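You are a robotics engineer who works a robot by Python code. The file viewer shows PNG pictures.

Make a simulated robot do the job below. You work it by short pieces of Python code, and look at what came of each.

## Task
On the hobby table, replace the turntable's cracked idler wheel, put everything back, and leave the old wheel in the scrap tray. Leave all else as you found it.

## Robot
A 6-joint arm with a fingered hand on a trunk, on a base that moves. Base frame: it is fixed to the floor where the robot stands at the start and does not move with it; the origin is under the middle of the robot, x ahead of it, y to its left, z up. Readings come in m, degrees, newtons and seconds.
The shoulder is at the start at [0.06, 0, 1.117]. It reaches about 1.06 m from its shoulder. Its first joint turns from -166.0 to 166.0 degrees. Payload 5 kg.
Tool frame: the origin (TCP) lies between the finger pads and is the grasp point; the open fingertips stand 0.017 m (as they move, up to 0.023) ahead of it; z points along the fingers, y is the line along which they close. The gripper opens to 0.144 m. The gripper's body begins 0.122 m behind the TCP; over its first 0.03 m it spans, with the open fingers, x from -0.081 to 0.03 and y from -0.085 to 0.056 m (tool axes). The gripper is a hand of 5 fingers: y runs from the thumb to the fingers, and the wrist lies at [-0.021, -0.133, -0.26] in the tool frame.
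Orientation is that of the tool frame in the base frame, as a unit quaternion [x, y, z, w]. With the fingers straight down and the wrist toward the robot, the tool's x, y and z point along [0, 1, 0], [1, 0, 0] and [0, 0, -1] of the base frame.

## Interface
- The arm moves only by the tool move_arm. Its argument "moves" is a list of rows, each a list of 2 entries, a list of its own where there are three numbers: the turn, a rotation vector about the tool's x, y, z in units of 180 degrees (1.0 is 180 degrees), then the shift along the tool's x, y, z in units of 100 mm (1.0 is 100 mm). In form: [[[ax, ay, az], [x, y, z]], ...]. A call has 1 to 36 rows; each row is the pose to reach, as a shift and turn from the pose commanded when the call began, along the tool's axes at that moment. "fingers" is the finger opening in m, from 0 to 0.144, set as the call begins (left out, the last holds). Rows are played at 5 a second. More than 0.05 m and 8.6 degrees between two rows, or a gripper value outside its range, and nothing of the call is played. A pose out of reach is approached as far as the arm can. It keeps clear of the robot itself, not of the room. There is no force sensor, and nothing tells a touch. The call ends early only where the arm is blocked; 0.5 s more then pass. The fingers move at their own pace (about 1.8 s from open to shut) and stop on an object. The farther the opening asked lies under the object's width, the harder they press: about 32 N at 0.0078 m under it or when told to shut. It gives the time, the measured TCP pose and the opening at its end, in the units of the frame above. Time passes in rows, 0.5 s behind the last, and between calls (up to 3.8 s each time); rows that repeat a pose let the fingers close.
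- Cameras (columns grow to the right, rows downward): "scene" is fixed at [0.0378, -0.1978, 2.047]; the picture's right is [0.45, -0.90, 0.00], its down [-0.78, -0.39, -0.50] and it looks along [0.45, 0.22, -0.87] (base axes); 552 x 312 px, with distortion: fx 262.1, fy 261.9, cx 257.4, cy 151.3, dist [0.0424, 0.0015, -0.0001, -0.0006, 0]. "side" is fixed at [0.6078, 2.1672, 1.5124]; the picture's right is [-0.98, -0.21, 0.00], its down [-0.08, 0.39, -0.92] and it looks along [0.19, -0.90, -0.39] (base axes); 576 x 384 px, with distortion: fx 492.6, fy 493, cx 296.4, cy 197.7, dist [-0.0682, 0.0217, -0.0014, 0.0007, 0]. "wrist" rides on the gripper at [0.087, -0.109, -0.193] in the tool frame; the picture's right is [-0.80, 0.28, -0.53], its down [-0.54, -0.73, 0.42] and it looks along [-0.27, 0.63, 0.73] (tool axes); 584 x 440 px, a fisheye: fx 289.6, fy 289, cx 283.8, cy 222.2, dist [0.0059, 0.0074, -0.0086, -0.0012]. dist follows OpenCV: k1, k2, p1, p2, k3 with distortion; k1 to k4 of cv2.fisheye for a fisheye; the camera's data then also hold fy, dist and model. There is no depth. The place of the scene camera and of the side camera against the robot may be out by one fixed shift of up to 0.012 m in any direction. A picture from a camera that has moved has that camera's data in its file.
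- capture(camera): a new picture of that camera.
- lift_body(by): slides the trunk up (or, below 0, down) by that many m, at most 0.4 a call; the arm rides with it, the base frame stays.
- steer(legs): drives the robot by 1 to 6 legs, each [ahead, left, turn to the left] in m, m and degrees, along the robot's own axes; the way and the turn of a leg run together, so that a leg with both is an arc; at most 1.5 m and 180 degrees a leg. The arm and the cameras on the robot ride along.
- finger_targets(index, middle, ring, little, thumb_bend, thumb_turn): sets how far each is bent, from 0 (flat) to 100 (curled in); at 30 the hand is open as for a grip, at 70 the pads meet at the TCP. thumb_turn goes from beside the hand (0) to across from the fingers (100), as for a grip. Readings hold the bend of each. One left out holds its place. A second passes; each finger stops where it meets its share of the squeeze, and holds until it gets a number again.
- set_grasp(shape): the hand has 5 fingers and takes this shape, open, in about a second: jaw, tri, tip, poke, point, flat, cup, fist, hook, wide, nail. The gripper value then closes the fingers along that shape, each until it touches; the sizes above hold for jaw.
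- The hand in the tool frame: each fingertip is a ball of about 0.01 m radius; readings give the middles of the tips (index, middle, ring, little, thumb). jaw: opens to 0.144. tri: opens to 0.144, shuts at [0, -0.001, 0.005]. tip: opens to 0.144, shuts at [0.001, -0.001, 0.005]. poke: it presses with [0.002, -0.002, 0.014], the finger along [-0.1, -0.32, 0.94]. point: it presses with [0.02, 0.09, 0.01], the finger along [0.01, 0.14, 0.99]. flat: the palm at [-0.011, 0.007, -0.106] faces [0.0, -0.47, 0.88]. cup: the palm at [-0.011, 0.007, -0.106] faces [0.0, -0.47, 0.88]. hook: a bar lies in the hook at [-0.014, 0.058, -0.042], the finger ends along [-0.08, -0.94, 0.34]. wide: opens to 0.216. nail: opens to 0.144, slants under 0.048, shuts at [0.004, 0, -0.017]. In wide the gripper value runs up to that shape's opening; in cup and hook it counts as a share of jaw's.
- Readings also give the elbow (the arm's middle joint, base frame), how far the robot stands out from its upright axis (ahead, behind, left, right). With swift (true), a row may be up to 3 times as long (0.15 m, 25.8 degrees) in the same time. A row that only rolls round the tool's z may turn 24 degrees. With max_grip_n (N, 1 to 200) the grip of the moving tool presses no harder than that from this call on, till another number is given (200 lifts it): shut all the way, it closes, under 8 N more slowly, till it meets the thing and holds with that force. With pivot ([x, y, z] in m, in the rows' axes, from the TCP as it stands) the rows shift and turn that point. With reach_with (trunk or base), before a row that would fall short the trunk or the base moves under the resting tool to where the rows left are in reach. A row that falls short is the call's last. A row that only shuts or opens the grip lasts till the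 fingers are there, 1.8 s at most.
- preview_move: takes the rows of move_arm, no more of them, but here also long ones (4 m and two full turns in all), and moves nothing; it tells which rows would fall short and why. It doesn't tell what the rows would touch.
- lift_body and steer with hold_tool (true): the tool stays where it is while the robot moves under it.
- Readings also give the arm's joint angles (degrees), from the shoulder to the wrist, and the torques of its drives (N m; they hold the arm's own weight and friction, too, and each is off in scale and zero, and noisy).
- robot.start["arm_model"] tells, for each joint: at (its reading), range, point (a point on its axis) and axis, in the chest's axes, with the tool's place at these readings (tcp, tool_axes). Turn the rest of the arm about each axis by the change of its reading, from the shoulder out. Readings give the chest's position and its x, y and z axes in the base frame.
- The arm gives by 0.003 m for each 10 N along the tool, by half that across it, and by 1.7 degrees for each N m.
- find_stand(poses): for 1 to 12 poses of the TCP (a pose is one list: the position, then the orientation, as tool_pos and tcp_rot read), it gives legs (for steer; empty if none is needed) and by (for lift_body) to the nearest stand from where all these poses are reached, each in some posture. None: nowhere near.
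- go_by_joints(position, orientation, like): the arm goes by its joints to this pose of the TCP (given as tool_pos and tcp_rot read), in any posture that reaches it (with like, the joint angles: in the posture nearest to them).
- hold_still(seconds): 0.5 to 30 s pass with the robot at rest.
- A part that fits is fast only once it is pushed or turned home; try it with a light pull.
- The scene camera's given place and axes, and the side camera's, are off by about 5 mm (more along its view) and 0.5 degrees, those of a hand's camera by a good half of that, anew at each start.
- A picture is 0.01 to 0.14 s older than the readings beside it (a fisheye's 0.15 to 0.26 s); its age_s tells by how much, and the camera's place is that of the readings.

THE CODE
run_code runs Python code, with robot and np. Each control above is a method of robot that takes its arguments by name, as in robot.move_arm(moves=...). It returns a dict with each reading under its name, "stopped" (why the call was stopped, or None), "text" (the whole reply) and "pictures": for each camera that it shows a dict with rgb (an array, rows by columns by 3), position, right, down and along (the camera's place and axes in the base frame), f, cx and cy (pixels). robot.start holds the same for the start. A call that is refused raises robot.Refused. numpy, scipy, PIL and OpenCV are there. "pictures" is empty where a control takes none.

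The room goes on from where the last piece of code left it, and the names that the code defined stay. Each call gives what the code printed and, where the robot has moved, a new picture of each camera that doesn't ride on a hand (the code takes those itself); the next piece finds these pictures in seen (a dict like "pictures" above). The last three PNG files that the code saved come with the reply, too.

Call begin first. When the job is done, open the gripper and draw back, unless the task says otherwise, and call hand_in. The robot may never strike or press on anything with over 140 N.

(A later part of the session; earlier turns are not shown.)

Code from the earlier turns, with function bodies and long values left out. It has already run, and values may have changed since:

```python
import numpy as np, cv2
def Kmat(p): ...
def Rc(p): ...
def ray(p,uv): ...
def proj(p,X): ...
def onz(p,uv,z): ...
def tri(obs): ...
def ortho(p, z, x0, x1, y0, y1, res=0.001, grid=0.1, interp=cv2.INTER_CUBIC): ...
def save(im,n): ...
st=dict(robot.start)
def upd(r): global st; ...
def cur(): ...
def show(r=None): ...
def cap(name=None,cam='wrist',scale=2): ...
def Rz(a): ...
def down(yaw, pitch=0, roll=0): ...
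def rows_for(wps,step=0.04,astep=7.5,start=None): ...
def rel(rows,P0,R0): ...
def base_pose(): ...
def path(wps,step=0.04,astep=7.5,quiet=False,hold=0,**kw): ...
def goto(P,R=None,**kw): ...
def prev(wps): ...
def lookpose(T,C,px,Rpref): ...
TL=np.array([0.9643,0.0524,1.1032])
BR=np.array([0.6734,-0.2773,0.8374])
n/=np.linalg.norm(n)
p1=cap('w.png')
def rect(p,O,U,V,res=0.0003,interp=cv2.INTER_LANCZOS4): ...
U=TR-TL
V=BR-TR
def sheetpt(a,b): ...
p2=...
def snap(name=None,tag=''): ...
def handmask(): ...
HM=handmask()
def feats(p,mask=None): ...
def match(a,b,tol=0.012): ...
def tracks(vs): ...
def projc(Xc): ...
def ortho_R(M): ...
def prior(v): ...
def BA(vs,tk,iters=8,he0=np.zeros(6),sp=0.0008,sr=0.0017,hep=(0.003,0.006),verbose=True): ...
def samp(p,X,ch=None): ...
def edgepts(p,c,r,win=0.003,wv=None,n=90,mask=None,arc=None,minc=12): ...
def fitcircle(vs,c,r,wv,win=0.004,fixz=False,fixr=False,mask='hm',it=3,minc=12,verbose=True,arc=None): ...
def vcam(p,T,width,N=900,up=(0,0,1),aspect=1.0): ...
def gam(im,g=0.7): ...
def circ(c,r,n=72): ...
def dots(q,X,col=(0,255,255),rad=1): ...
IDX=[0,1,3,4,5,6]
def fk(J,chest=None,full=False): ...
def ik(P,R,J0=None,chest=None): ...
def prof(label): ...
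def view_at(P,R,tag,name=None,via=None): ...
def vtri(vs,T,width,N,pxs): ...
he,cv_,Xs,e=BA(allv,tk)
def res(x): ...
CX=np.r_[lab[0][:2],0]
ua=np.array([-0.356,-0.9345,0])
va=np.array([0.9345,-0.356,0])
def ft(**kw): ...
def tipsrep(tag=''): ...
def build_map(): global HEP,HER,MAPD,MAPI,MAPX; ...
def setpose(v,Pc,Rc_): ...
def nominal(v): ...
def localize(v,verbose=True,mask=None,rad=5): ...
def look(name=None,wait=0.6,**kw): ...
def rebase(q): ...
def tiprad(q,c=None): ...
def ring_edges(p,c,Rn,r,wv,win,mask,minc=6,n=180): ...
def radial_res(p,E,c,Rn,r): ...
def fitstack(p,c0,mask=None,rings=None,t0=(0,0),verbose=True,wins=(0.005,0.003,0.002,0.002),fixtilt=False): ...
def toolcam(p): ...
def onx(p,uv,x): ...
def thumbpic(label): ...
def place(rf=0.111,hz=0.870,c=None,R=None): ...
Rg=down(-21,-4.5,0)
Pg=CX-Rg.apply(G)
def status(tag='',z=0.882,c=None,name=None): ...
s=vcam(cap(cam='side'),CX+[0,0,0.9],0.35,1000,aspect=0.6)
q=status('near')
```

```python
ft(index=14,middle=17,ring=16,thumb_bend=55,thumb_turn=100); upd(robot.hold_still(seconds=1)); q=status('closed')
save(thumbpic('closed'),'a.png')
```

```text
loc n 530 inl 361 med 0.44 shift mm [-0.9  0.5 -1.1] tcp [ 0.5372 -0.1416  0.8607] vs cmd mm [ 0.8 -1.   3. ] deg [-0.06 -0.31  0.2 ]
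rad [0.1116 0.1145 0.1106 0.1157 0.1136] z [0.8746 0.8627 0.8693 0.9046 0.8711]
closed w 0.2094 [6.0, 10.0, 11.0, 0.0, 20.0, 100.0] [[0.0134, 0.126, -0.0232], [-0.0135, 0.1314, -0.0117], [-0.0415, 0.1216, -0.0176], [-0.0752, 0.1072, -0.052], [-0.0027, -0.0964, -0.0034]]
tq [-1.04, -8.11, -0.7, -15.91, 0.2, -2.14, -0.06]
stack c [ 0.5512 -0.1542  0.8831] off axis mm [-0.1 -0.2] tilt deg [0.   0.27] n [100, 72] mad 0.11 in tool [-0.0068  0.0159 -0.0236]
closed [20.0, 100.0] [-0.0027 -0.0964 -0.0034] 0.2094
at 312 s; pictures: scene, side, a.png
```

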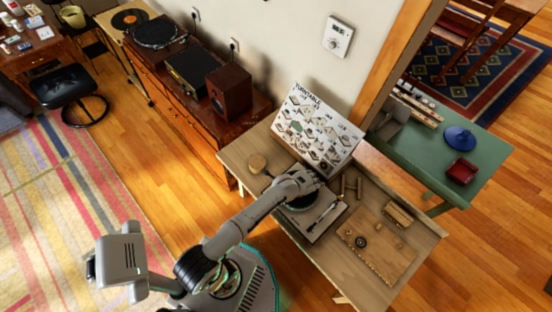

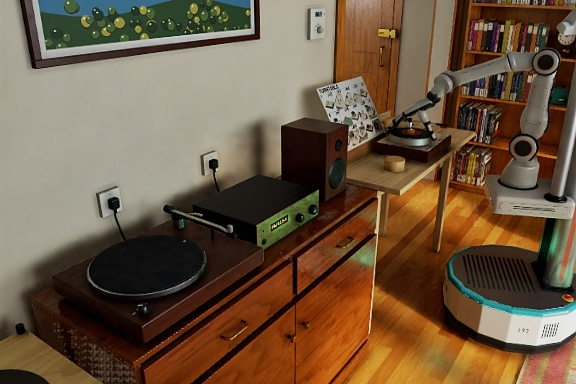

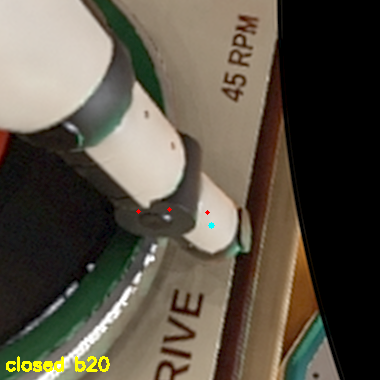

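```python
for dz in (0.003,0.007):
    goto(Pg+[0.001,-0.001,dz],Rg,step=0.002,hold=1); q=status('dz %.3f'%dz,z=0.883)
save(thumbpic('lift'),'a.png')
```

```text
t 313 pos [ 0.5368 -0.1415  0.8622] err mm [-0.6  0.1 -0.5] deg [ 0.05 -0.14  0.13] w 0.2077 J [17.2, -10.8, 0.0, 122.4, -14.5, 40.8, -4.5]
loc n 535 inl 375 med 0.46 shift mm [ 0.3  0.4 -0.8] tcp [ 0.5381 -0.1411  0.8628] vs cmd mm [0.7 0.5 0.1] deg [ 0.09 -0.02  0.22]
rad [0.1124 0.1151 0.1103 0.116  0.1107] z [0.875  0.8641 0.8694 0.9061 0.8724]
dz 0.003 w 0.2076 [6.0, 10.0, 11.0, 0.0, 21.0, 100.0] [[0.0133, 0.1261, -0.0222], [-0.0135, 0.1314, -0.0117], [-0.0422, 0.1207, -0.0162], [-0.0752, 0.1072, -0.052], [-0.0036, -0.0941, -0.0022]]
tq [0.59, -9.52, -0.76, -18.66, -0.71, -2.99, -0.19]
stack c [ 0.5515 -0.1544  0.8826] off axis mm [ 0.2 -0.3] tilt deg [-0.06  0.02] n [101, 71] mad 0.10 in tool [-0.0076  0.0156 -0.0211]
t 315 pos [ 0.5371 -0.1418  0.8677] err mm [-0.3 -0.2  1. ] deg [-0.01 -0.05  0.13] w 0.2041 J [17.3, -11.0, 0.0, 122.0, -14.6, 41.6, -4.9]
loc n 543 inl 379 med 0.43 shift mm [ 0.8  0.2 -0.2] tcp [ 0.5379 -0.1418  0.8665] vs cmd mm [ 0.5 -0.2 -0.2] deg [ 0.13 -0.03  0.2 ]
rad [0.1101 0.1152 0.1088 0.1164 0.1111] z [0.8784 0.8678 0.8738 0.9098 0.8761]
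dz 0.007 w 0.2042 [7.0, 10.0, 12.0, 0.0, 22.0, 100.0] [[0.0126, 0.124, -0.0217], [-0.0135, 0.1314, -0.0117], [-0.0423, 0.1187, -0.0168], [-0.0752, 0.1072, -0.052], [-0.0018, -0.0945, -0.0021]]
tq [-0.93, -9.51, -0.58, -18.01, 0.05, -2.59, -0.06]
stack c [ 0.5517 -0.1537  0.8829] off axis mm [0.4 0.3] tilt deg [-0.39  0.06] n [104, 70] mad 0.12 in tool [-0.0062  0.0158 -0.0177]
lift [22.0, 100.0] [-0.0018 -0.0945 -0.0021] 0.2042
at 315 s; pictures: scene, side, a.png
```

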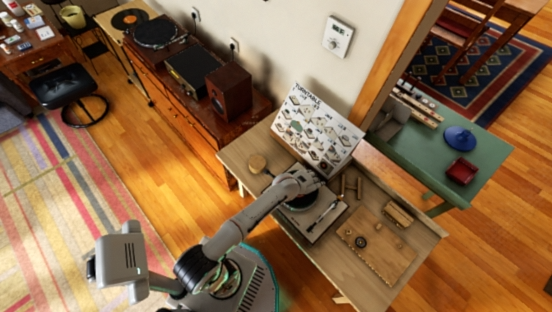

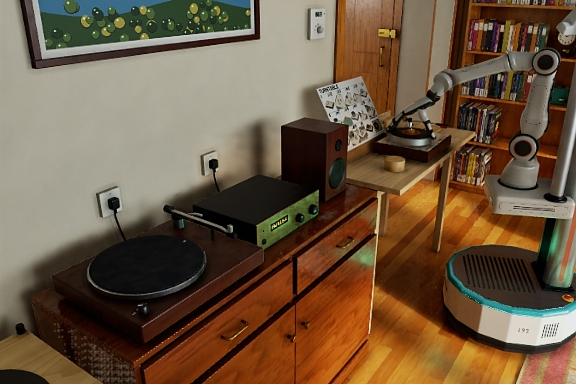

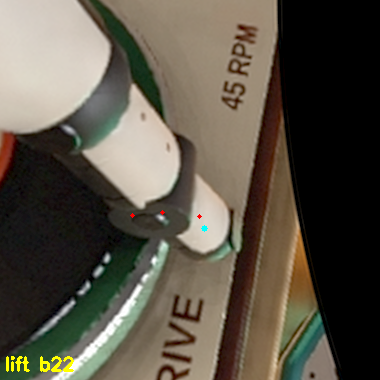

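```python
ft(index=0,middle=3,ring=0,thumb_bend=0,thumb_turn=100); upd(robot.hold_still(seconds=0.5))
goto(Pg+[0,0,0.07],Rg,step=0.01,max_grip_n=200,quiet=True)
upd(robot.set_grasp(shape='wide')); goto(base_pose()[0],fingers=0.216,hold=10,quiet=True); T216=np.array(st['fingertips'])
Rt=down(-21,-6,0); TH=np.array([0,-0.101,-0.009])
def place2(rf,hz):
    P=place(rf,0.87,R=Rt); P[2]+=hz-(P+Rt.apply(T216[:2].mean(0)))[2]; return P
goto(place2(0.114,0.90),Rt,step=0.02,quiet=True); q=look(); rebase(q)
def wrench(t0):
    J=np.array(st['joint angles']); Jm=[]
    for i in IDX:
        J2=J.copy();J2[i]+=0.1; a=fk(J);b=fk(J2); tip=np.array(st['fingertips'])[:2].mean(0)
        Jm.append(((b[0]+b[1].apply(tip))-(a[0]+a[1].apply(tip)))/np.radians(0.1))
    F=np.linalg.lstsq(np.array(Jm),-(np.array(st['joint torques'])[IDX]-t0),rcond=None)[0]
    return np.array([F@va,F@ua,F[2]])
def tq(n=4):
    a=[]
    for i in range(n): upd(robot.hold_still(seconds=0.5)); a.append(st['joint torques'])
    st['joint torques']=list(np.mean(a,0)); return np.mean(a,0)[IDX]
goto(place2(0.114,0.871),Rt,step=0.004,hold=1,quiet=True); t0=tq(); print(t0)
for rf,hz in ((0.106,0.871),(0.102,0.871),(0.102,0.866),(0.102,0.861),(0.102,0.857)):
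    goto(place2(rf,hz),Rt,step=0.002,hold=1,quiet=True); tq(2); F=wrench(t0); q=look(wait=0); tiprad(q); x=fitstack(q,CX+[0,0,0.882],verbose=False); print(rf,hz,'F(v,u,z)',F.round(1),'tilt',np.degrees(x[3:]).round(1))
```

```text
loc n 575 inl 399 med 0.42 shift mm [-1.3  0.3 -0.4] tcp [ 0.5486 -0.1462  0.887 ] vs cmd mm [ 0.5 -0.3 -0.7] deg [ 0.1  -0.01 -0.  ]
[ -0.36   -10.91   -18.4325  -0.135   -2.5025  -0.07  ]
loc n 492 inl 334 med 0.45 shift mm [-0.6 -0.6 -0.4] tcp [ 0.5422 -0.142   0.859 ] vs cmd mm [1.4 0.6 0.3] deg [0.14 0.03 0.04]
rad [0.1083 0.1085 0.1127 0.1176 0.1305] z [0.8709 0.8701 0.8754 0.9013 0.8945]
0.106 0.871 F(v,u,z) [ 2.3 -0.2  0.3] tilt [0.  0.3]
loc n 507 inl 351 med 0.45 shift mm [ 0.3 -0.2 -0.4] tcp [ 0.5396 -0.1414  0.8596] vs cmd mm [ 2.4 -0.4  0.9] deg [ 0.08 -0.03  0.08]
rad [0.1062 0.1055 0.1101 0.1153 0.1333] z [0.8722 0.8706 0.8762 0.9021 0.895 ]
0.102 0.871 F(v,u,z) [ 7.7 -0.1  0.8] tilt [ 0.1 -0.1]
loc n 485 inl 344 med 0.42 shift mm [ 0.4  0.1 -0.4] tcp [ 0.5398 -0.1419  0.8556] vs cmd mm [ 2.6 -1.   1.8] deg [-0.03 -0.18  0.18]
rad [0.1055 0.1049 0.1106 0.1158 0.133 ] z [0.8683 0.8674 0.8726 0.8985 0.8906]
0.102 0.866 F(v,u,z) [10.3 -0.6  1.2] tilt [0.8 1.9]
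loc n 469 inl 310 med 0.46 shift mm [-0.6  0.3 -0.7] tcp [ 0.5396 -0.142   0.8511] vs cmd mm [ 2.4 -1.   2.4] deg [-0.12 -0.37  0.28]
rad [0.1056 0.1045 0.1104 0.116  0.1332] z [0.8657 0.8629 0.8686 0.8943 0.8857]
0.102 0.861 F(v,u,z) [11.9 -1.   2. ] tilt [1.8 4.1]
loc n 460 inl 309 med 0.42 shift mm [-0.1 -0.2  0.3] tcp [ 0.5401 -0.1421  0.8489] vs cmd mm [ 2.9 -1.2  4.2] deg [-0.19 -0.58  0.27]
rad [0.1058 0.1061 0.1109 0.1163 0.1329] z [0.8624 0.8621 0.8668 0.8925 0.8836]
0.102 0.857 F(v,u,z) [11.8 -1.1  4.1] tilt [0.9 4.1]
at 338 s; pictures: scene, side
```

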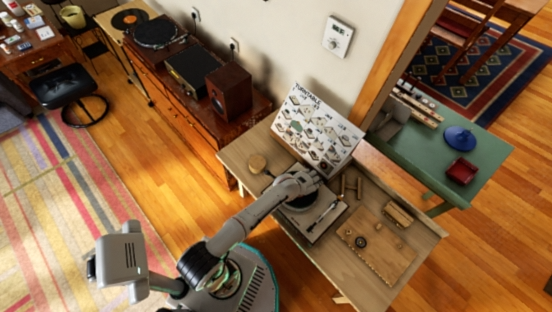

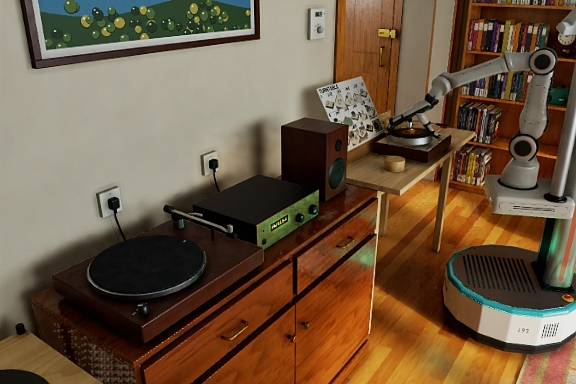

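```python
for rf,hz in ((0.102,0.853),(0.102,0.849),(0.102,0.845)):
    goto(place2(rf,hz),Rt,step=0.002,hold=1,quiet=True); tq(2); F=wrench(t0); q=look(wait=0); tw=tiprad(q); x=fitstack(q,CX+[0,0,0.882],verbose=False); print(rf,hz,'F(v,u,z)',F.round(1),'tilt',np.degrees(x[3:]).round(1),x[:3])
    if tw[:2,2].min()<0.855: break
```

```text
loc n 454 inl 299 med 0.52 shift mm [-0.6 -0.3  0.2] tcp [ 0.5404 -0.1421  0.8449] vs cmd mm [ 3.2 -1.1  4.2] deg [-0.15 -0.43  0.22]
rad [0.1068 0.1057 0.1111 0.1166 0.1326] z [0.8596 0.8585 0.8625 0.8882 0.88  ]
0.102 0.853 F(v,u,z) [10.4 -1.2  4.9] tilt [0.3 2.2] [ 0.5509 -0.1539  0.8825]
loc n 463 inl 301 med 0.47 shift mm [-0.5 -0.1 -0.1] tcp [ 0.5408 -0.1421  0.8427] vs cmd mm [ 3.6 -1.2  6. ] deg [-0.24 -0.7   0.15]
rad [0.1072 0.1065 0.1113 0.1166 0.1324] z [0.8565 0.8564 0.8609 0.8866 0.8772]
0.102 0.849 F(v,u,z) [11.  -1.9  7.4] tilt [0.1 1.2] [ 0.5505 -0.1537  0.8828]
loc n 449 inl 301 med 0.49 shift mm [ 0.5  0.2 -0.7] tcp [ 0.5402 -0.1418  0.8394] vs cmd mm [ 3.  -0.9  6.6] deg [ 0.01 -0.49  0.09]
rad [0.1067 0.1048 0.1108 0.1161 0.1329] z [0.8538 0.8503 0.8568 0.8834 0.8744]
0.102 0.845 F(v,u,z) [ 8.4 -0.9  7.8] tilt [-0.1  0. ] [ 0.5511 -0.1539  0.8824]
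at 344 s; pictures: scene, side
```

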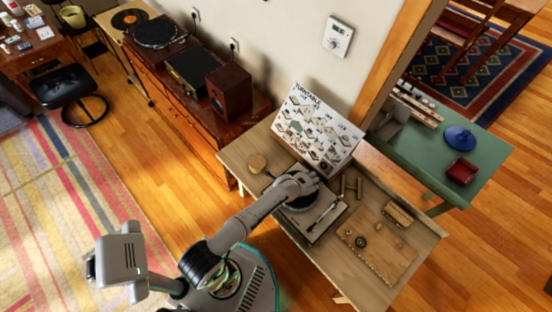

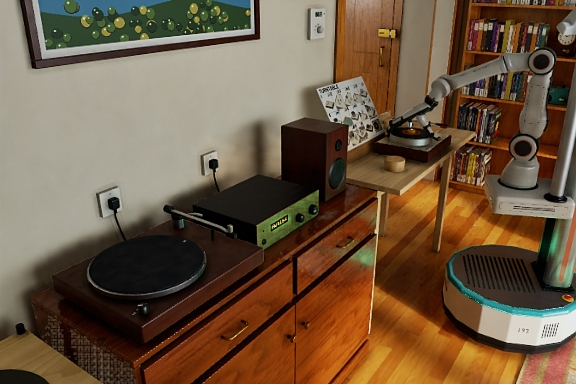

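```python
for rf,hz in ((0.102,0.853),(0.102,0.858),(0.102,0.863),(0.102,0.868),(0.102,0.873)):
    goto(place2(rf,hz),Rt,step=0.002,hold=1,quiet=True); tq(2); F=wrench(t0); q=look(wait=0); tw=tiprad(q); x=fitstack(q,CX+[0,0,0.882],verbose=False,t0=x[3:]); print(rf,hz,'F(v,u,z)',F.round(1),'tilt',np.degrees(x[3:]).round(1),x[:3])
    if x[2]>0.886: break
```

```text
loc n 457 inl 292 med 0.49 shift mm [-0.5 -0.7 -0.2] tcp [ 0.5393 -0.1415  0.8418] vs cmd mm [ 2.1 -0.5  1.1] deg [0.03 0.15 0.19]
rad [0.1049 0.1043 0.11   0.1156 0.132 ] z [0.8546 0.8526 0.8582 0.8848 0.8777]
0.102 0.853 F(v,u,z) [10.  -1.4  0.8] tilt [ 0.3 -0.1] [ 0.551  -0.1539  0.8825]
loc n 470 inl 317 med 0.44 shift mm [-0.4  0.1 -0.4] tcp [ 0.5389 -0.1414  0.8459] vs cmd mm [ 1.8 -0.5  0.1] deg [0.09 0.25 0.21]
rad [0.1048 0.1044 0.1097 0.1154 0.1323] z [0.8586 0.8565 0.862  0.8887 0.8819]
0.102 0.858 F(v,u,z) [ 9.9 -1.2  0.2] tilt [-0.4 -1.1] [ 0.5498 -0.1533  0.8842]
loc n 467 inl 319 med 0.48 shift mm [ 0.3  0.7 -0.6] tcp [ 0.5385 -0.1413  0.8503] vs cmd mm [ 1.3 -0.3 -0.4] deg [0.23 0.49 0.18]
rad [0.1046 0.1035 0.1094 0.1152 0.1326] z [0.8616 0.8611 0.8658 0.8925 0.8869]
0.102 0.863 F(v,u,z) [ 9.7 -1.  -0.8] tilt [-0.6 -3.3] [ 0.5498 -0.1537  0.8835]
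loc n 466 inl 314 med 0.46 shift mm [ 0.1  0.3 -0.1] tcp [ 0.5383 -0.1414  0.8541] vs cmd mm [ 1.1 -0.5 -1.6] deg [0.37 0.77 0.21]
rad [0.1034 0.1043 0.1094 0.1154 0.1325] z [0.865  0.8637 0.869  0.8957 0.8914]
0.102 0.868 F(v,u,z) [ 9.1 -0.8 -2.3] tilt [-0.8 -3.4] [ 0.5498 -0.1538  0.8832]
loc n 462 inl 312 med 0.43 shift mm [-0.3  0.3 -0.8] tcp [ 0.5382 -0.1414  0.8591] vs cmd mm [ 1.  -0.5 -1.7] deg [0.4  0.76 0.14]
rad [0.1049 0.1042 0.1093 0.1154 0.1326] z [0.8701 0.8685 0.8739 0.9005 0.8963]
0.102 0.873 F(v,u,z) [ 7.6 -0.2 -2.3] tilt [-0.8 -3.4] [ 0.5498 -0.1536  0.8834]
at 355 s; pictures: scene, side
```

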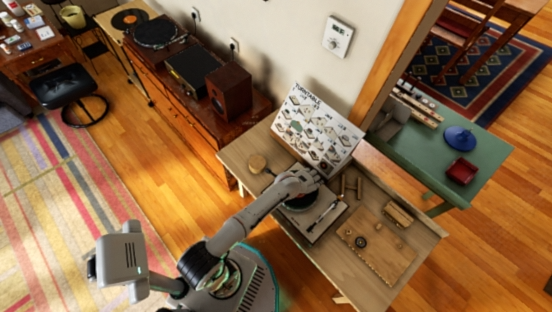

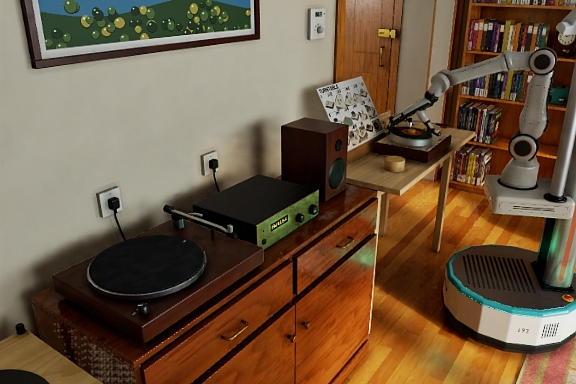

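```python
upd(robot.hold_still(seconds=3)); tq(3); print('after 4 s',wrench(t0).round(1))
goto(place2(0.102,0.866),Rt,step=0.002,quiet=True)
goto(place2(0.115,0.868),Rt,step=0.002,quiet=True)
goto(place2(0.115,0.92),Rt,step=0.01,quiet=True)
goto(Pg+[-0.03,0.01,0.13],down(-21,-3.3,0),step=0.02)
q=look(); x=fitstack(q,CX+[0,0,0.882])
ims=[];ims2=[]
for w in (0.168,0.164,0.16,0.15):
    upd(robot.set_grasp(shape='wide')); goto(base_pose()[0],fingers=w,hold=6,quiet=True); upd(robot.hold_still(seconds=1)); ims.append(thumbpic('w%.3f'%w))
    ft(index=0,middle=3,ring=0,little=0); upd(robot.hold_still(seconds=1.5)); ims2.append(thumbpic('held %.3f'%w))
save(np.vstack([np.hstack(ims),np.hstack(ims2)]),'a.png')
```

```text
after 4 s [ 8.9 -0.2 -1.6]
t 365 pos [ 0.5068 -0.131   0.9888] err mm [ 0.4 -0.4 -0.9] deg [-0.12  0.02 -0.19] w 0.2151 J [16.6, -20.0, 0.0, 112.9, -20.2, 61.6, -10.9]
loc n 756 inl 611 med 0.29 shift mm [-0.8 -0.2 -0.5] tcp [ 0.5066 -0.1313  0.9903] vs cmd mm [ 0.2 -0.7  0.6] deg [ 0.09  0.05 -0.21]
stack c [ 0.5513 -0.154   0.8823] off axis mm [-0. -0.] tilt deg [0.14 0.04] n [180, 139] mad 0.15 in tool [-0.0051  0.0562  0.1048]
w0.168 [4.0, 98.0] [ 0.0007 -0.0948 -0.0041] 0.1661
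held 0.168 [22.0, 100.0] [ 0.0007 -0.0948 -0.0041] 0.2186
w0.164 [8.0, 97.0] [-0.0008 -0.0932 -0.0033] 0.163
held 0.164 [24.0, 100.0] [-0.0003 -0.0935 -0.0029] 0.217
w0.160 [19.0, 97.0] [-0.0001 -0.0917 -0.0019] 0.159
held 0.160 [25.0, 100.0] [-0.0001 -0.0917 -0.0019] 0.2154
w0.150 [35.0, 97.0] [ 0.0006 -0.0852  0.0004] 0.1465
held 0.150 [27.0, 100.0] [ 0.     -0.0857  0.0008] 0.193
at 395 s; pictures: scene, side, a.png
```

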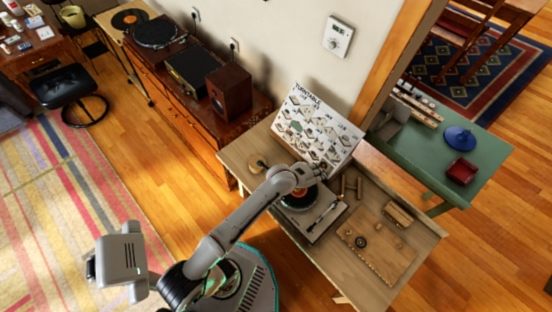

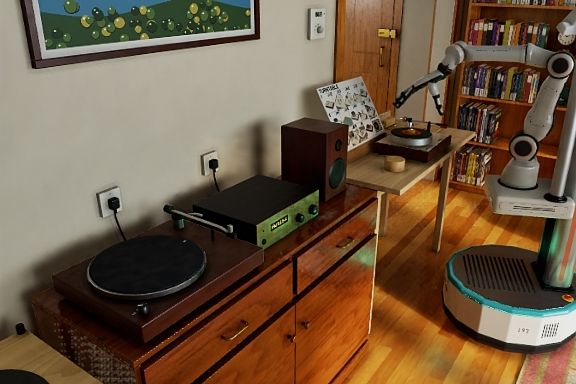

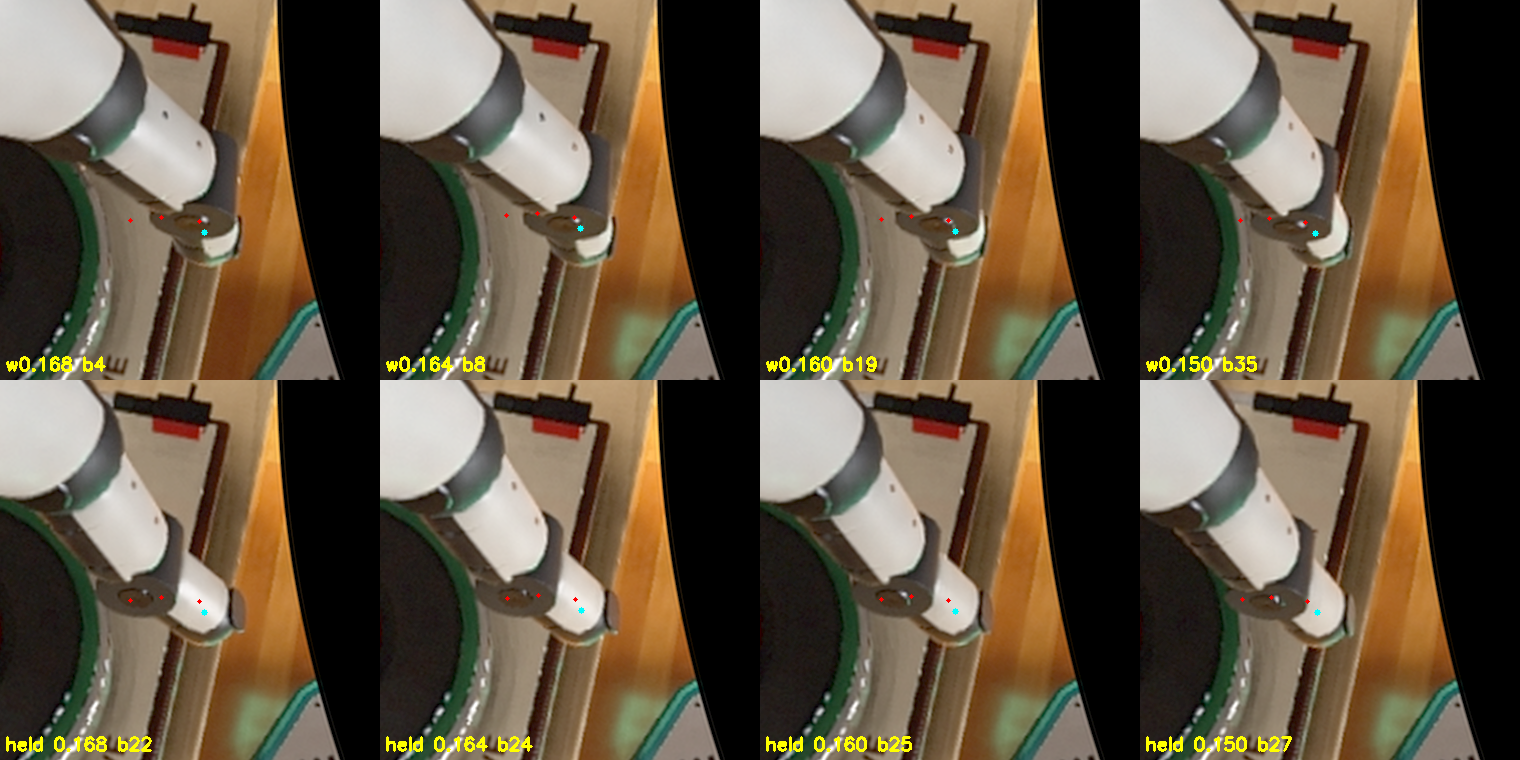

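```python
ims=[]
def pinchpic(label,v=None,w=0.08,N=500):
    v=cap() if v is None else v; vv=vcam(toolcam(v),[0.0,0.0,-0.005],w,N,up=(0,0,-1)); vv['rgb']=gam(vv['rgb'],0.55)
    T=np.array(st['fingertips']); dots(vv,T[[0,4]],rad=3); cv2.putText(vv['rgb'],label,(5,N-10),0,0.6,(255,255,0),2); print(label,st['width'],T[[0,1,4]].tolist()); return vv['rgb']
goto([0.60,0.09,1.0],down(-21,0,0))
for sh in ('tip','nail'):
    upd(robot.set_grasp(shape=sh))
    for w in (0.044,0.02,0.007):
        goto(base_pose()[0],fingers=w,hold=9,quiet=True); ims.append(pinchpic(sh+' %.3f'%w))
save(np.vstack([np.hstack(ims[:3]),np.hstack(ims[3:])]),'a.png')
a=vcam(cv_[-1],CX+[0,0,0.89],0.06,600)
for z in (0.882,0.886,0.890,0.894,0.898): dots(a,CX+[0,0,z],rad=2)
dots(a,circ(CX+[0,0,0.882],0.019,24),(255,0,255)); dots(a,circ(CX+[0,0,0.890],0.019,24),(0,0,255))
hov=cap(); 
b=gam(rect(p2,TL+U*0.6+V*0.1,U*0.22,V*0.3,0.00015)); c=gam(rect(p1,TL+U*0.78+V*0.1,U*0.22,V*0.3,0.00015))
save(np.hstack([a['rgb'],b[:600],c[:600]]),'b.png')
```

```text
t 397 pos [0.5997 0.0891 0.9998] err mm [-0.3 -0.9 -0.2] deg [-0.29  0.22  0.06] w 0.2113 J [-18.5, -5.8, 0.0, 100.0, -46.5, 68.8, 29.2]
tip 0.044 0.046 [[0.0002, 0.0317, 0.0048], [-0.0121, -0.0049, -0.0671], [0.0002, -0.0331, 0.0038]]
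tip 0.020 0.0198 [[0.001, 0.0189, 0.0056], [-0.0121, -0.0049, -0.0671], [0.0001, -0.0208, 0.0042]]
tip 0.007 0.0067 [[0.0021, 0.014, 0.0058], [-0.0121, -0.0049, -0.0671], [-0.0008, -0.0143, 0.0035]]
nail 0.044 0.0423 [[0.0021, 0.0322, -0.0159], [-0.0121, -0.0049, -0.0671], [0.002, -0.0325, -0.0181]]
nail 0.020 0.0174 [[0.0038, 0.02, -0.016], [-0.0121, -0.0049, -0.0671], [0.0029, -0.0209, -0.0178]]
nail 0.007 0.0066 [[0.0037, 0.0139, -0.0155], [-0.0121, -0.0049, -0.0671], [0.0029, -0.0145, -0.0186]]
at 418 s; pictures: scene, side, a.png, b.png
```

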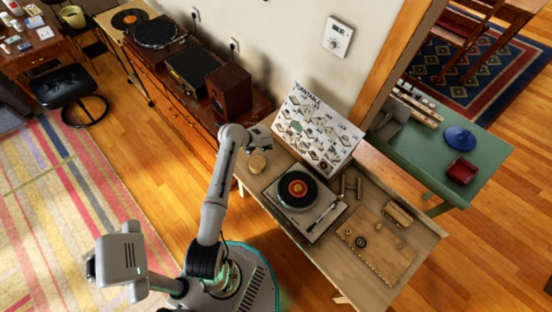

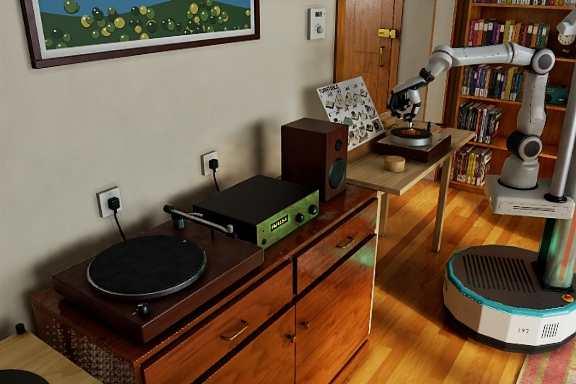

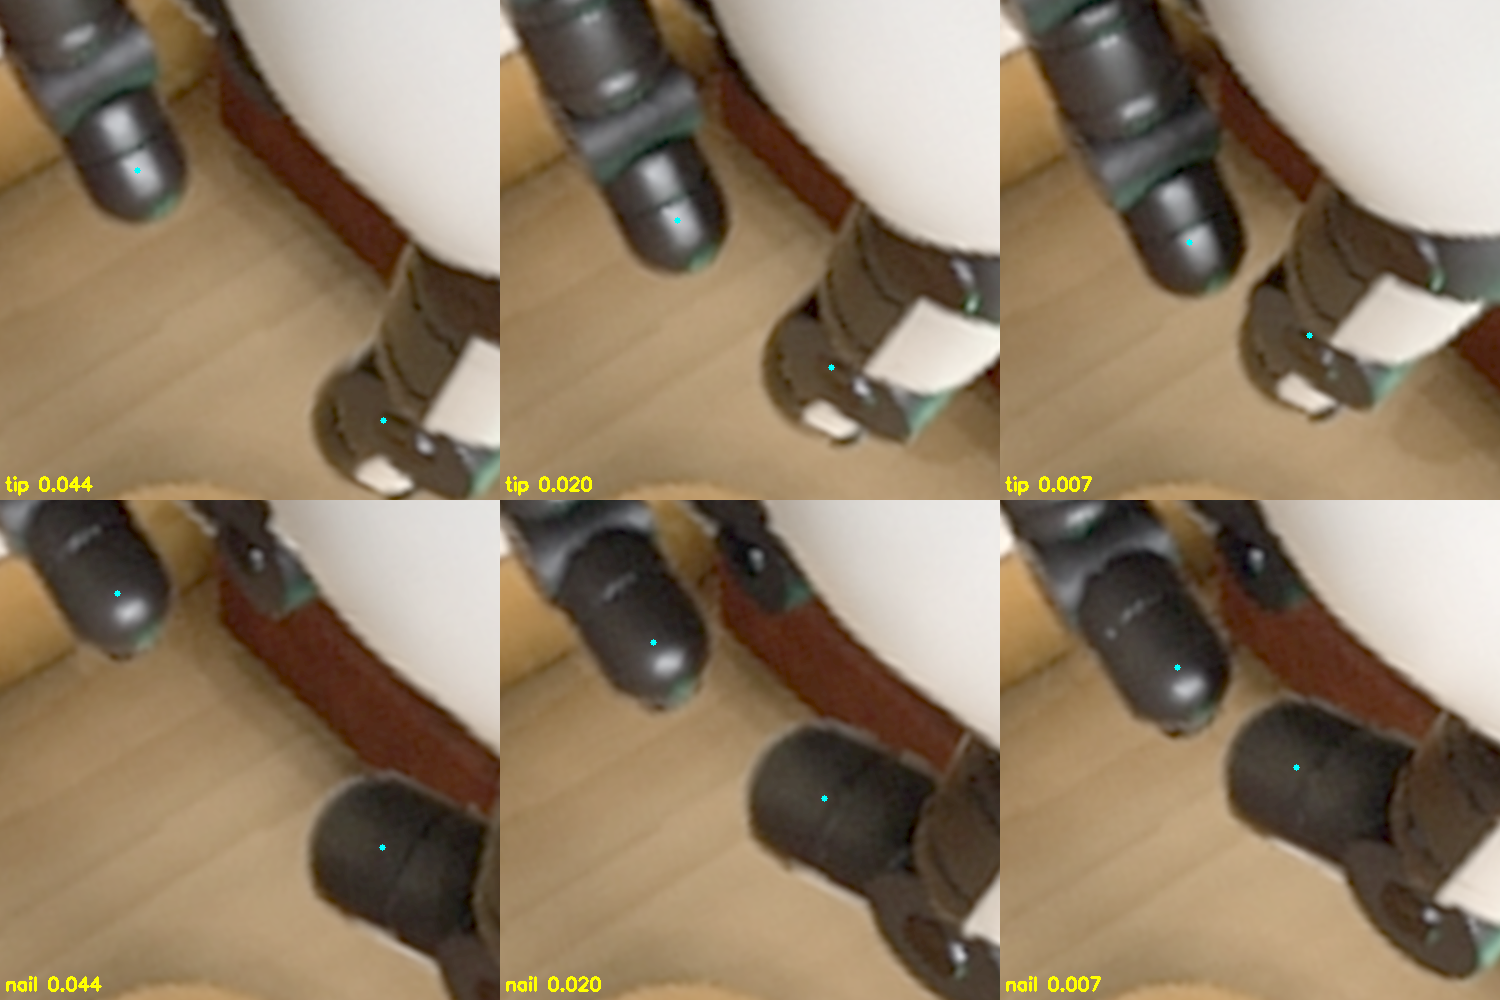

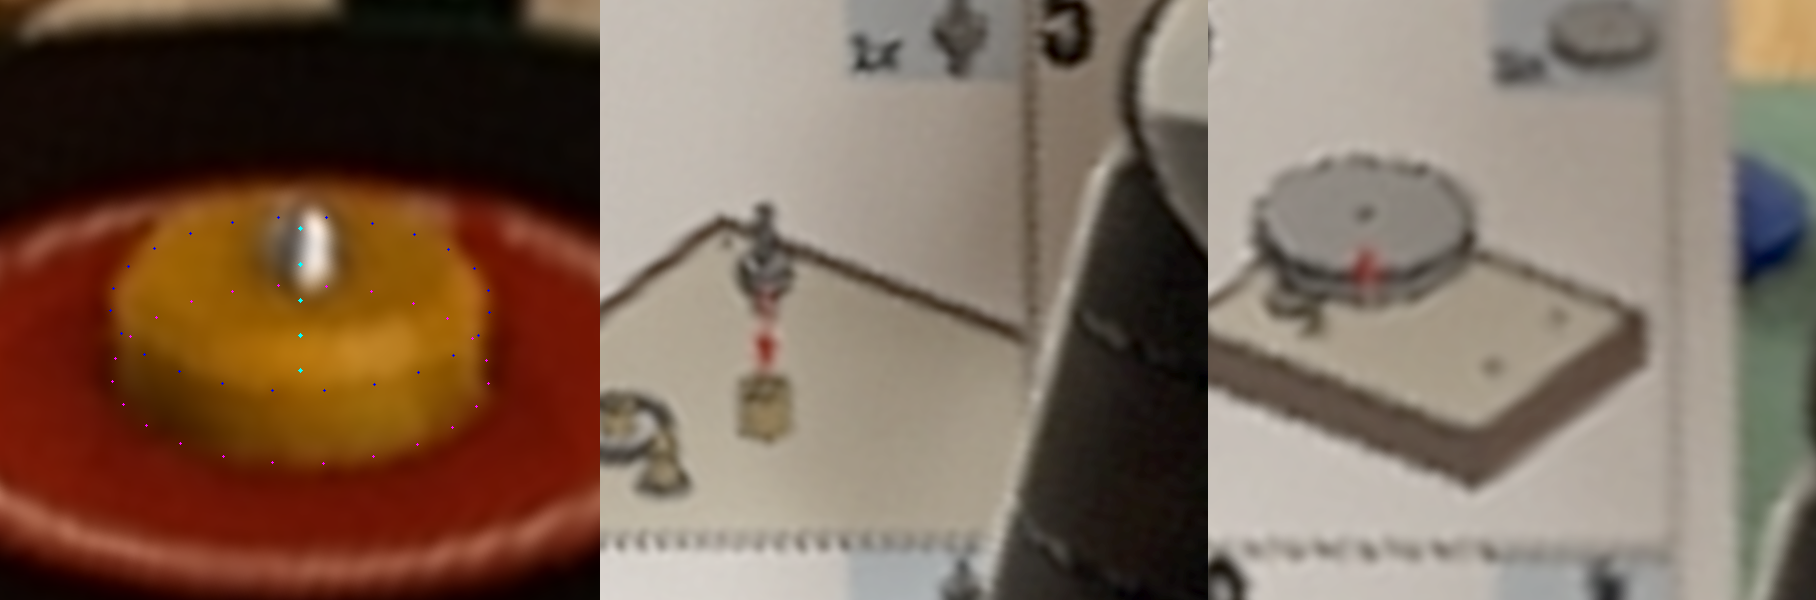

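```python
upd(robot.set_grasp(shape='fist'))
off=np.array([0.6778,-0.2706,0.8412])-BR
T=sheetpt(0.70,0.22)+off
box=np.array([[x,y,z] for x in(-0.082,0.04) for y in (-0.074,0.058) for z in (-0.017,-0.184)])
res_=[]
for dist in (0.15,0.17,0.19,0.21):
  for px in ((110,200),(150,130),(200,90),(260,70)):
    for yaw in (-70,-50,-30):
      for pitch in (0,20,40):
        for lat in (0,0.05):
          C=T+n*dist+ua*lat
          P,R=lookpose(T,C,px,down(yaw,pitch)); B=P+R.apply(box)
          cl=((B-TL-off)@n).min()
          if cl>0.035 and B[:,2].min()>0.96:
              J,e_,s=ik(P,R)
              if e_<1e-3 and s>0.04: res_.append((dist,px,yaw,pitch,lat,round(cl,3),J.round(0),P,R))
  if res_: break
for i,r_ in enumerate(res_[:12]): print(i,r_[:8])
```

```text
at 420 s; pictures: scene, side
```

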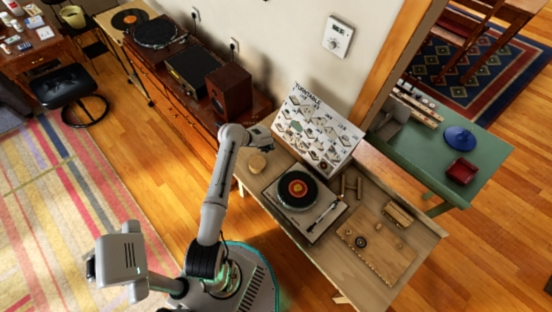

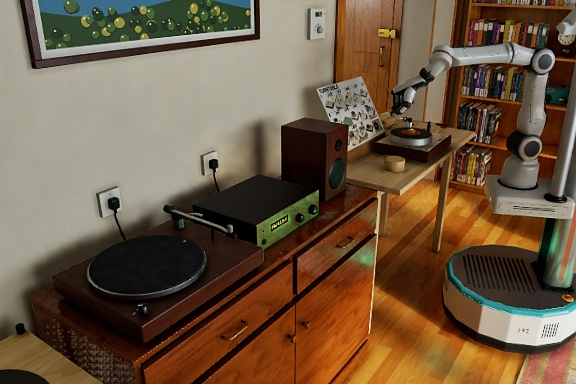

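```python
R0=down(-21,0,0)
def settle(P,R,tol=0.0007,n=3,step=0.01,name=None,**kw):
    for i in range(n):
        goto(P,R,step=step,hold=1,quiet=True,**kw); q=look(name,verbose=False)
        d=q['T'][0]-P; a=np.degrees((q['T'][1]*R.inv()).as_rotvec()); print('  settle err mm',(d*1000).round(1),'deg',a.round(2))
        if np.abs(d).max()<tol and np.abs(a).max()<0.35: break
        if i<n-1: rebase(q)
    return q
upd(robot.set_grasp(shape='tri'))
goto(CX+[0,0,0.97],R0,fingers=0.054,hold=6); tipsrep()
Pad=CX+[0,0,0.893+0.0055]-R0.apply([0,0.002,0])
q=settle(Pad+[0,0,0.022],R0,name='w.png'); tiprad(q); x=fitstack(q,CX+[0,0,0.882],mask=HM)
```

```text
t 423 pos [ 0.5502 -0.1521  0.9718] err mm [-1.1  1.9  1.8] deg [-0.1   0.35  0.06] w 0.053 J [17.7, -14.4, 0.0, 111.5, -17.4, 52.9, -9.4]
 w 0.053 [55.0, 55.0, 95.0, 96.0, 56.0, 100.0] [[0.0114, 0.0374, 0.0054], [-0.0128, 0.0359, 0.0065], [-0.0339, -0.01, -0.0792], [-0.0524, -0.0124, -0.0877], [-0.0001, -0.0376, 0.0046]]
  settle err mm [-0.5 -0.1  0.9] deg [-0.03  0.22  0.08]
  settle err mm [ 0.  -0.1 -0.2] deg [-0.04  0.25  0.08]
rad [0.0372 0.0363 0.0358 0.0542 0.0396] z [0.9147 0.9137 0.9996 1.0081 0.9158]
stack c [ 0.5513 -0.1541  0.8824] off axis mm [ 0.  -0.1] tilt deg [0.55 0.12] n [72, 111] mad 0.11 in tool [0.0002 0.0021 0.0379]
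at 427 s; pictures: scene, side, w.png
```

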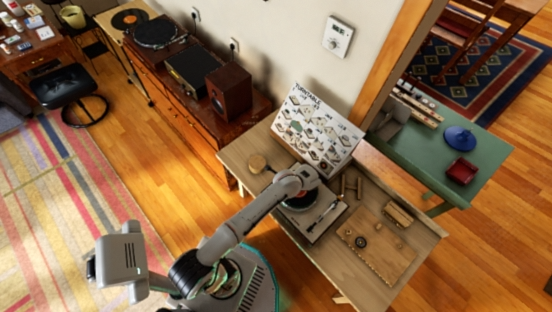

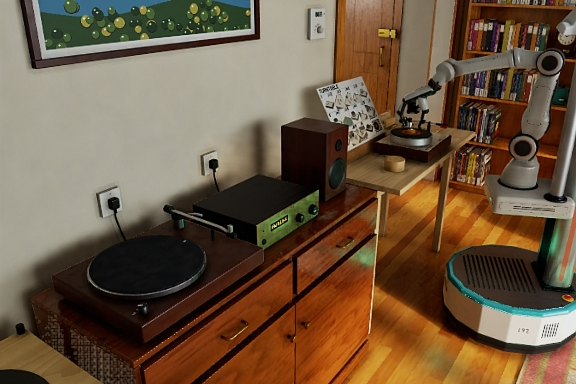

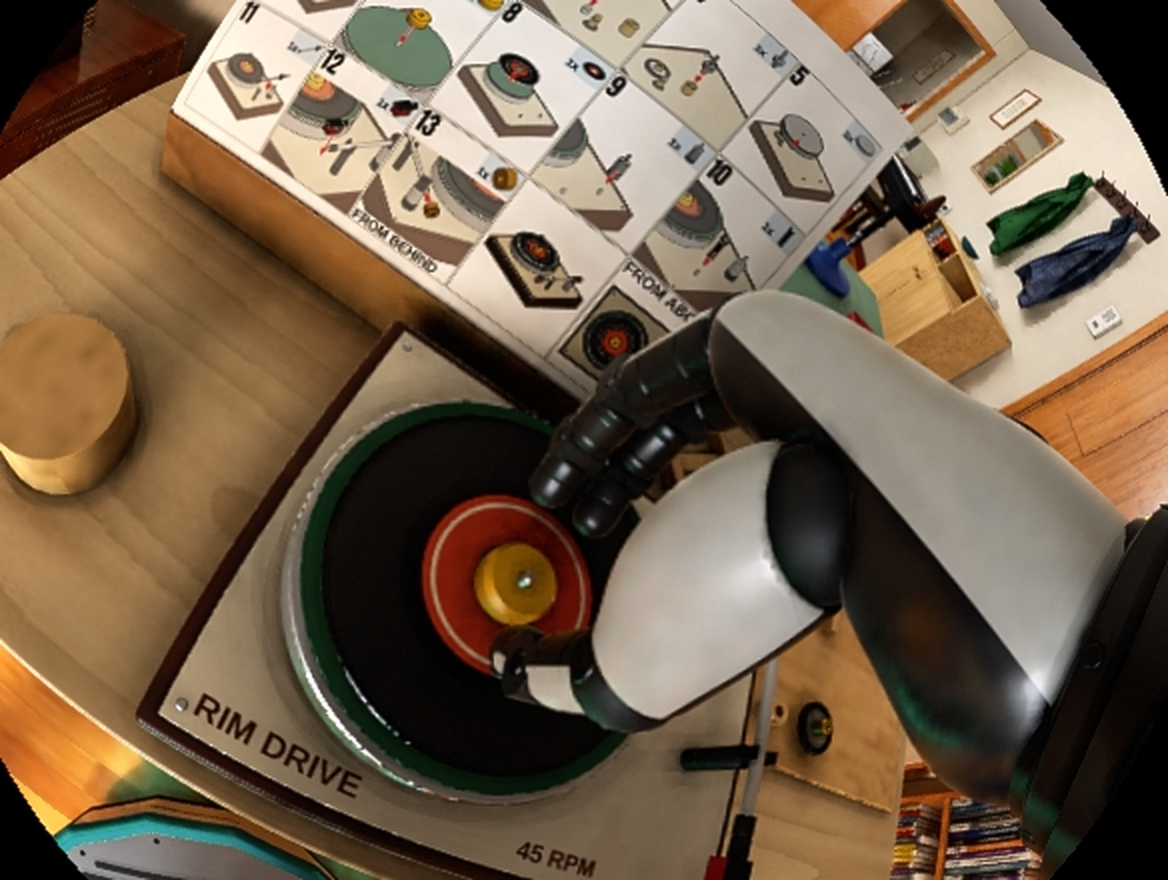

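```python
PM=np.full((440,584),255,np.uint8)
cv2.fillPoly(PM,[np.array([(258,248),(275,210),(300,180),(350,150),(370,138),(410,140),(584,250),(584,440),(490,440),(450,390),(415,315),(380,348),(325,372),(290,362),(245,352),(238,325),(255,305),(292,308),(300,275),(280,272)])],0)
goto(Pad,R0,step=0.003,hold=1); q=look(); tiprad(q); t0=tq(2); print(t0)
goto(Pad,R0,fingers=0.02,max_grip_n=10,hold=6); q=look('w.png'); tiprad(q); tipsrep(); print(tq(2))
save(pinchpic('adapter',w=0.1,N=700),'a.png')
```

```text
t 429 pos [ 0.5493 -0.1533  0.8989] err mm [-0.1 -0.   0.4] deg [-0.13  0.19  0.06] w 0.0531 J [17.9, -12.9, 0.0, 120.4, -14.5, 40.6, -5.1]
loc n 684 inl 487 med 0.43 shift mm [-0.2 -0.1 -0.6] tcp [ 0.5498 -0.1529  0.8992] vs cmd mm [0.3 0.4 0.7] deg [-0.04  0.22  0.07]
rad [0.037  0.0371 0.0352 0.0536 0.0394] z [0.8928 0.8936 0.9785 0.987  0.8947]
[ -0.435  -8.545 -17.31   -0.075  -2.1    -0.135]
t 432 pos [ 0.5498 -0.153   0.899 ] err mm [0.4 0.3 0.5] deg [-0.04  0.25  0.22] w 0.0291 J [17.9, -12.9, 0.0, 120.4, -14.3, 40.5, -5.3]
loc n 699 inl 503 med 0.41 shift mm [-0.3 -0.1 -0.5] tcp [ 0.5502 -0.1526  0.8992] vs cmd mm [0.7 0.7 0.7] deg [0.01 0.13 0.12]
rad [0.0259 0.0261 0.0366 0.0519 0.0263] z [0.8935 0.8945 0.9861 0.9936 0.8949]
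 w 0.0291 [62.0, 62.0, 99.0, 100.0, 62.0, 100.0] [[0.0116, 0.0242, 0.0057], [-0.0131, 0.0247, 0.0047], [-0.0362, -0.0088, -0.0868], [-0.0517, -0.01, -0.0943], [-0.0002, -0.0247, 0.0044]]
[  0.265  -8.72  -16.835  -0.37   -2.005  -0.17 ]
adapter 0.0291 [[0.0116, 0.0242, 0.0057], [-0.0131, 0.0247, 0.0047], [-0.0002, -0.0247, 0.0044]]
at 434 s; pictures: scene, side, w.png, a.png
```

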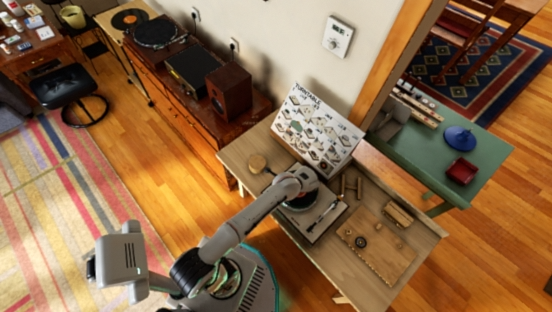

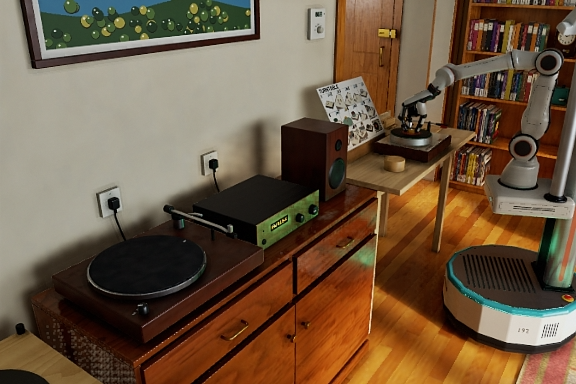

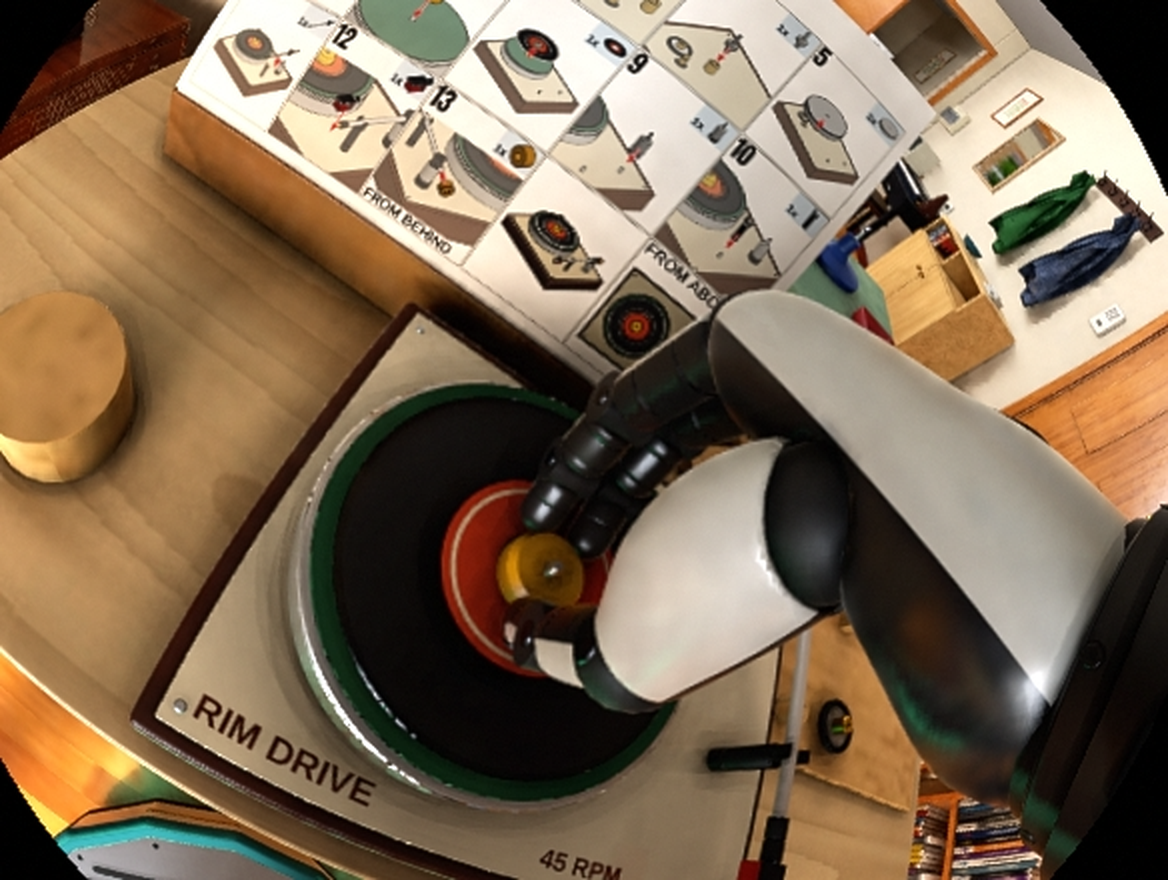

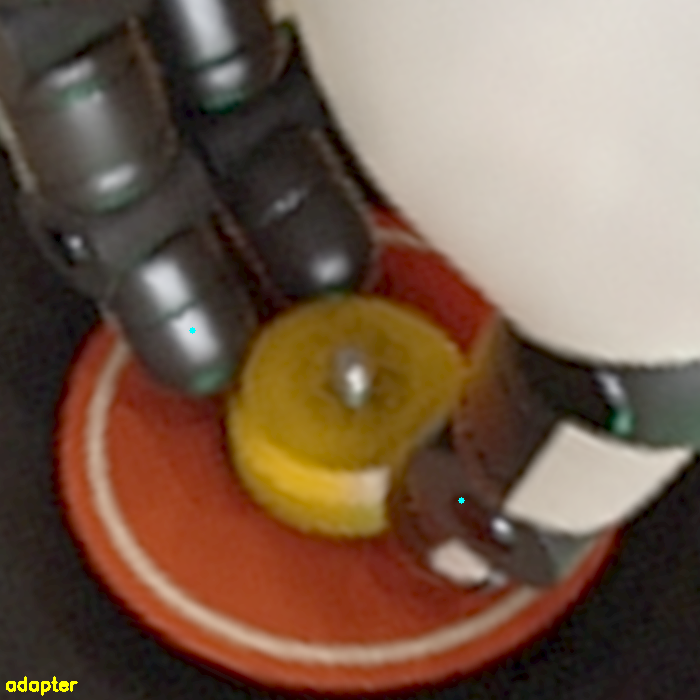

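```python
a0=pinchpic('before',w=0.1,N=600)
goto(Pad+[0,0,0.008],R0,step=0.002,hold=1); q=look(); tiprad(q); tipsrep()
save(np.hstack([a0,pinchpic('up 8',w=0.1,N=600)]),'a.png')
```

```text
before 0.0291 [[0.0116, 0.0242, 0.0057], [-0.0131, 0.0247, 0.0047], [-0.0002, -0.0247, 0.0044]]
t 435 pos [ 0.549  -0.1547  0.9069] err mm [-0.4 -1.4  0.4] deg [-0.13  0.19  0.06] w 0.0259 J [18.0, -13.0, 0.0, 119.4, -14.6, 42.0, -5.9]
loc n 733 inl 549 med 0.39 shift mm [ 0.4  0.3 -0.8] tcp [ 0.5502 -0.1541  0.9072] vs cmd mm [ 0.8 -0.8  0.7] deg [-0.09  0.17  0.08]
rad [0.0227 0.0226 0.0365 0.0515 0.0207] z [0.9023 0.9026 0.9976 1.0044 0.9044]
 w 0.0243 [65.0, 65.0, 100.0, 100.0, 64.0, 100.0] [[0.0123, 0.0203, 0.0048], [-0.0119, 0.0199, 0.0046], [-0.0351, -0.0086, -0.0903], [-0.0503, -0.0092, -0.0971], [0.0009, -0.0197, 0.0028]]
up 8 0.0243 [[0.0123, 0.0203, 0.0048], [-0.0119, 0.0199, 0.0046], [0.0009, -0.0197, 0.0028]]
at 436 s; pictures: scene, side, a.png
```

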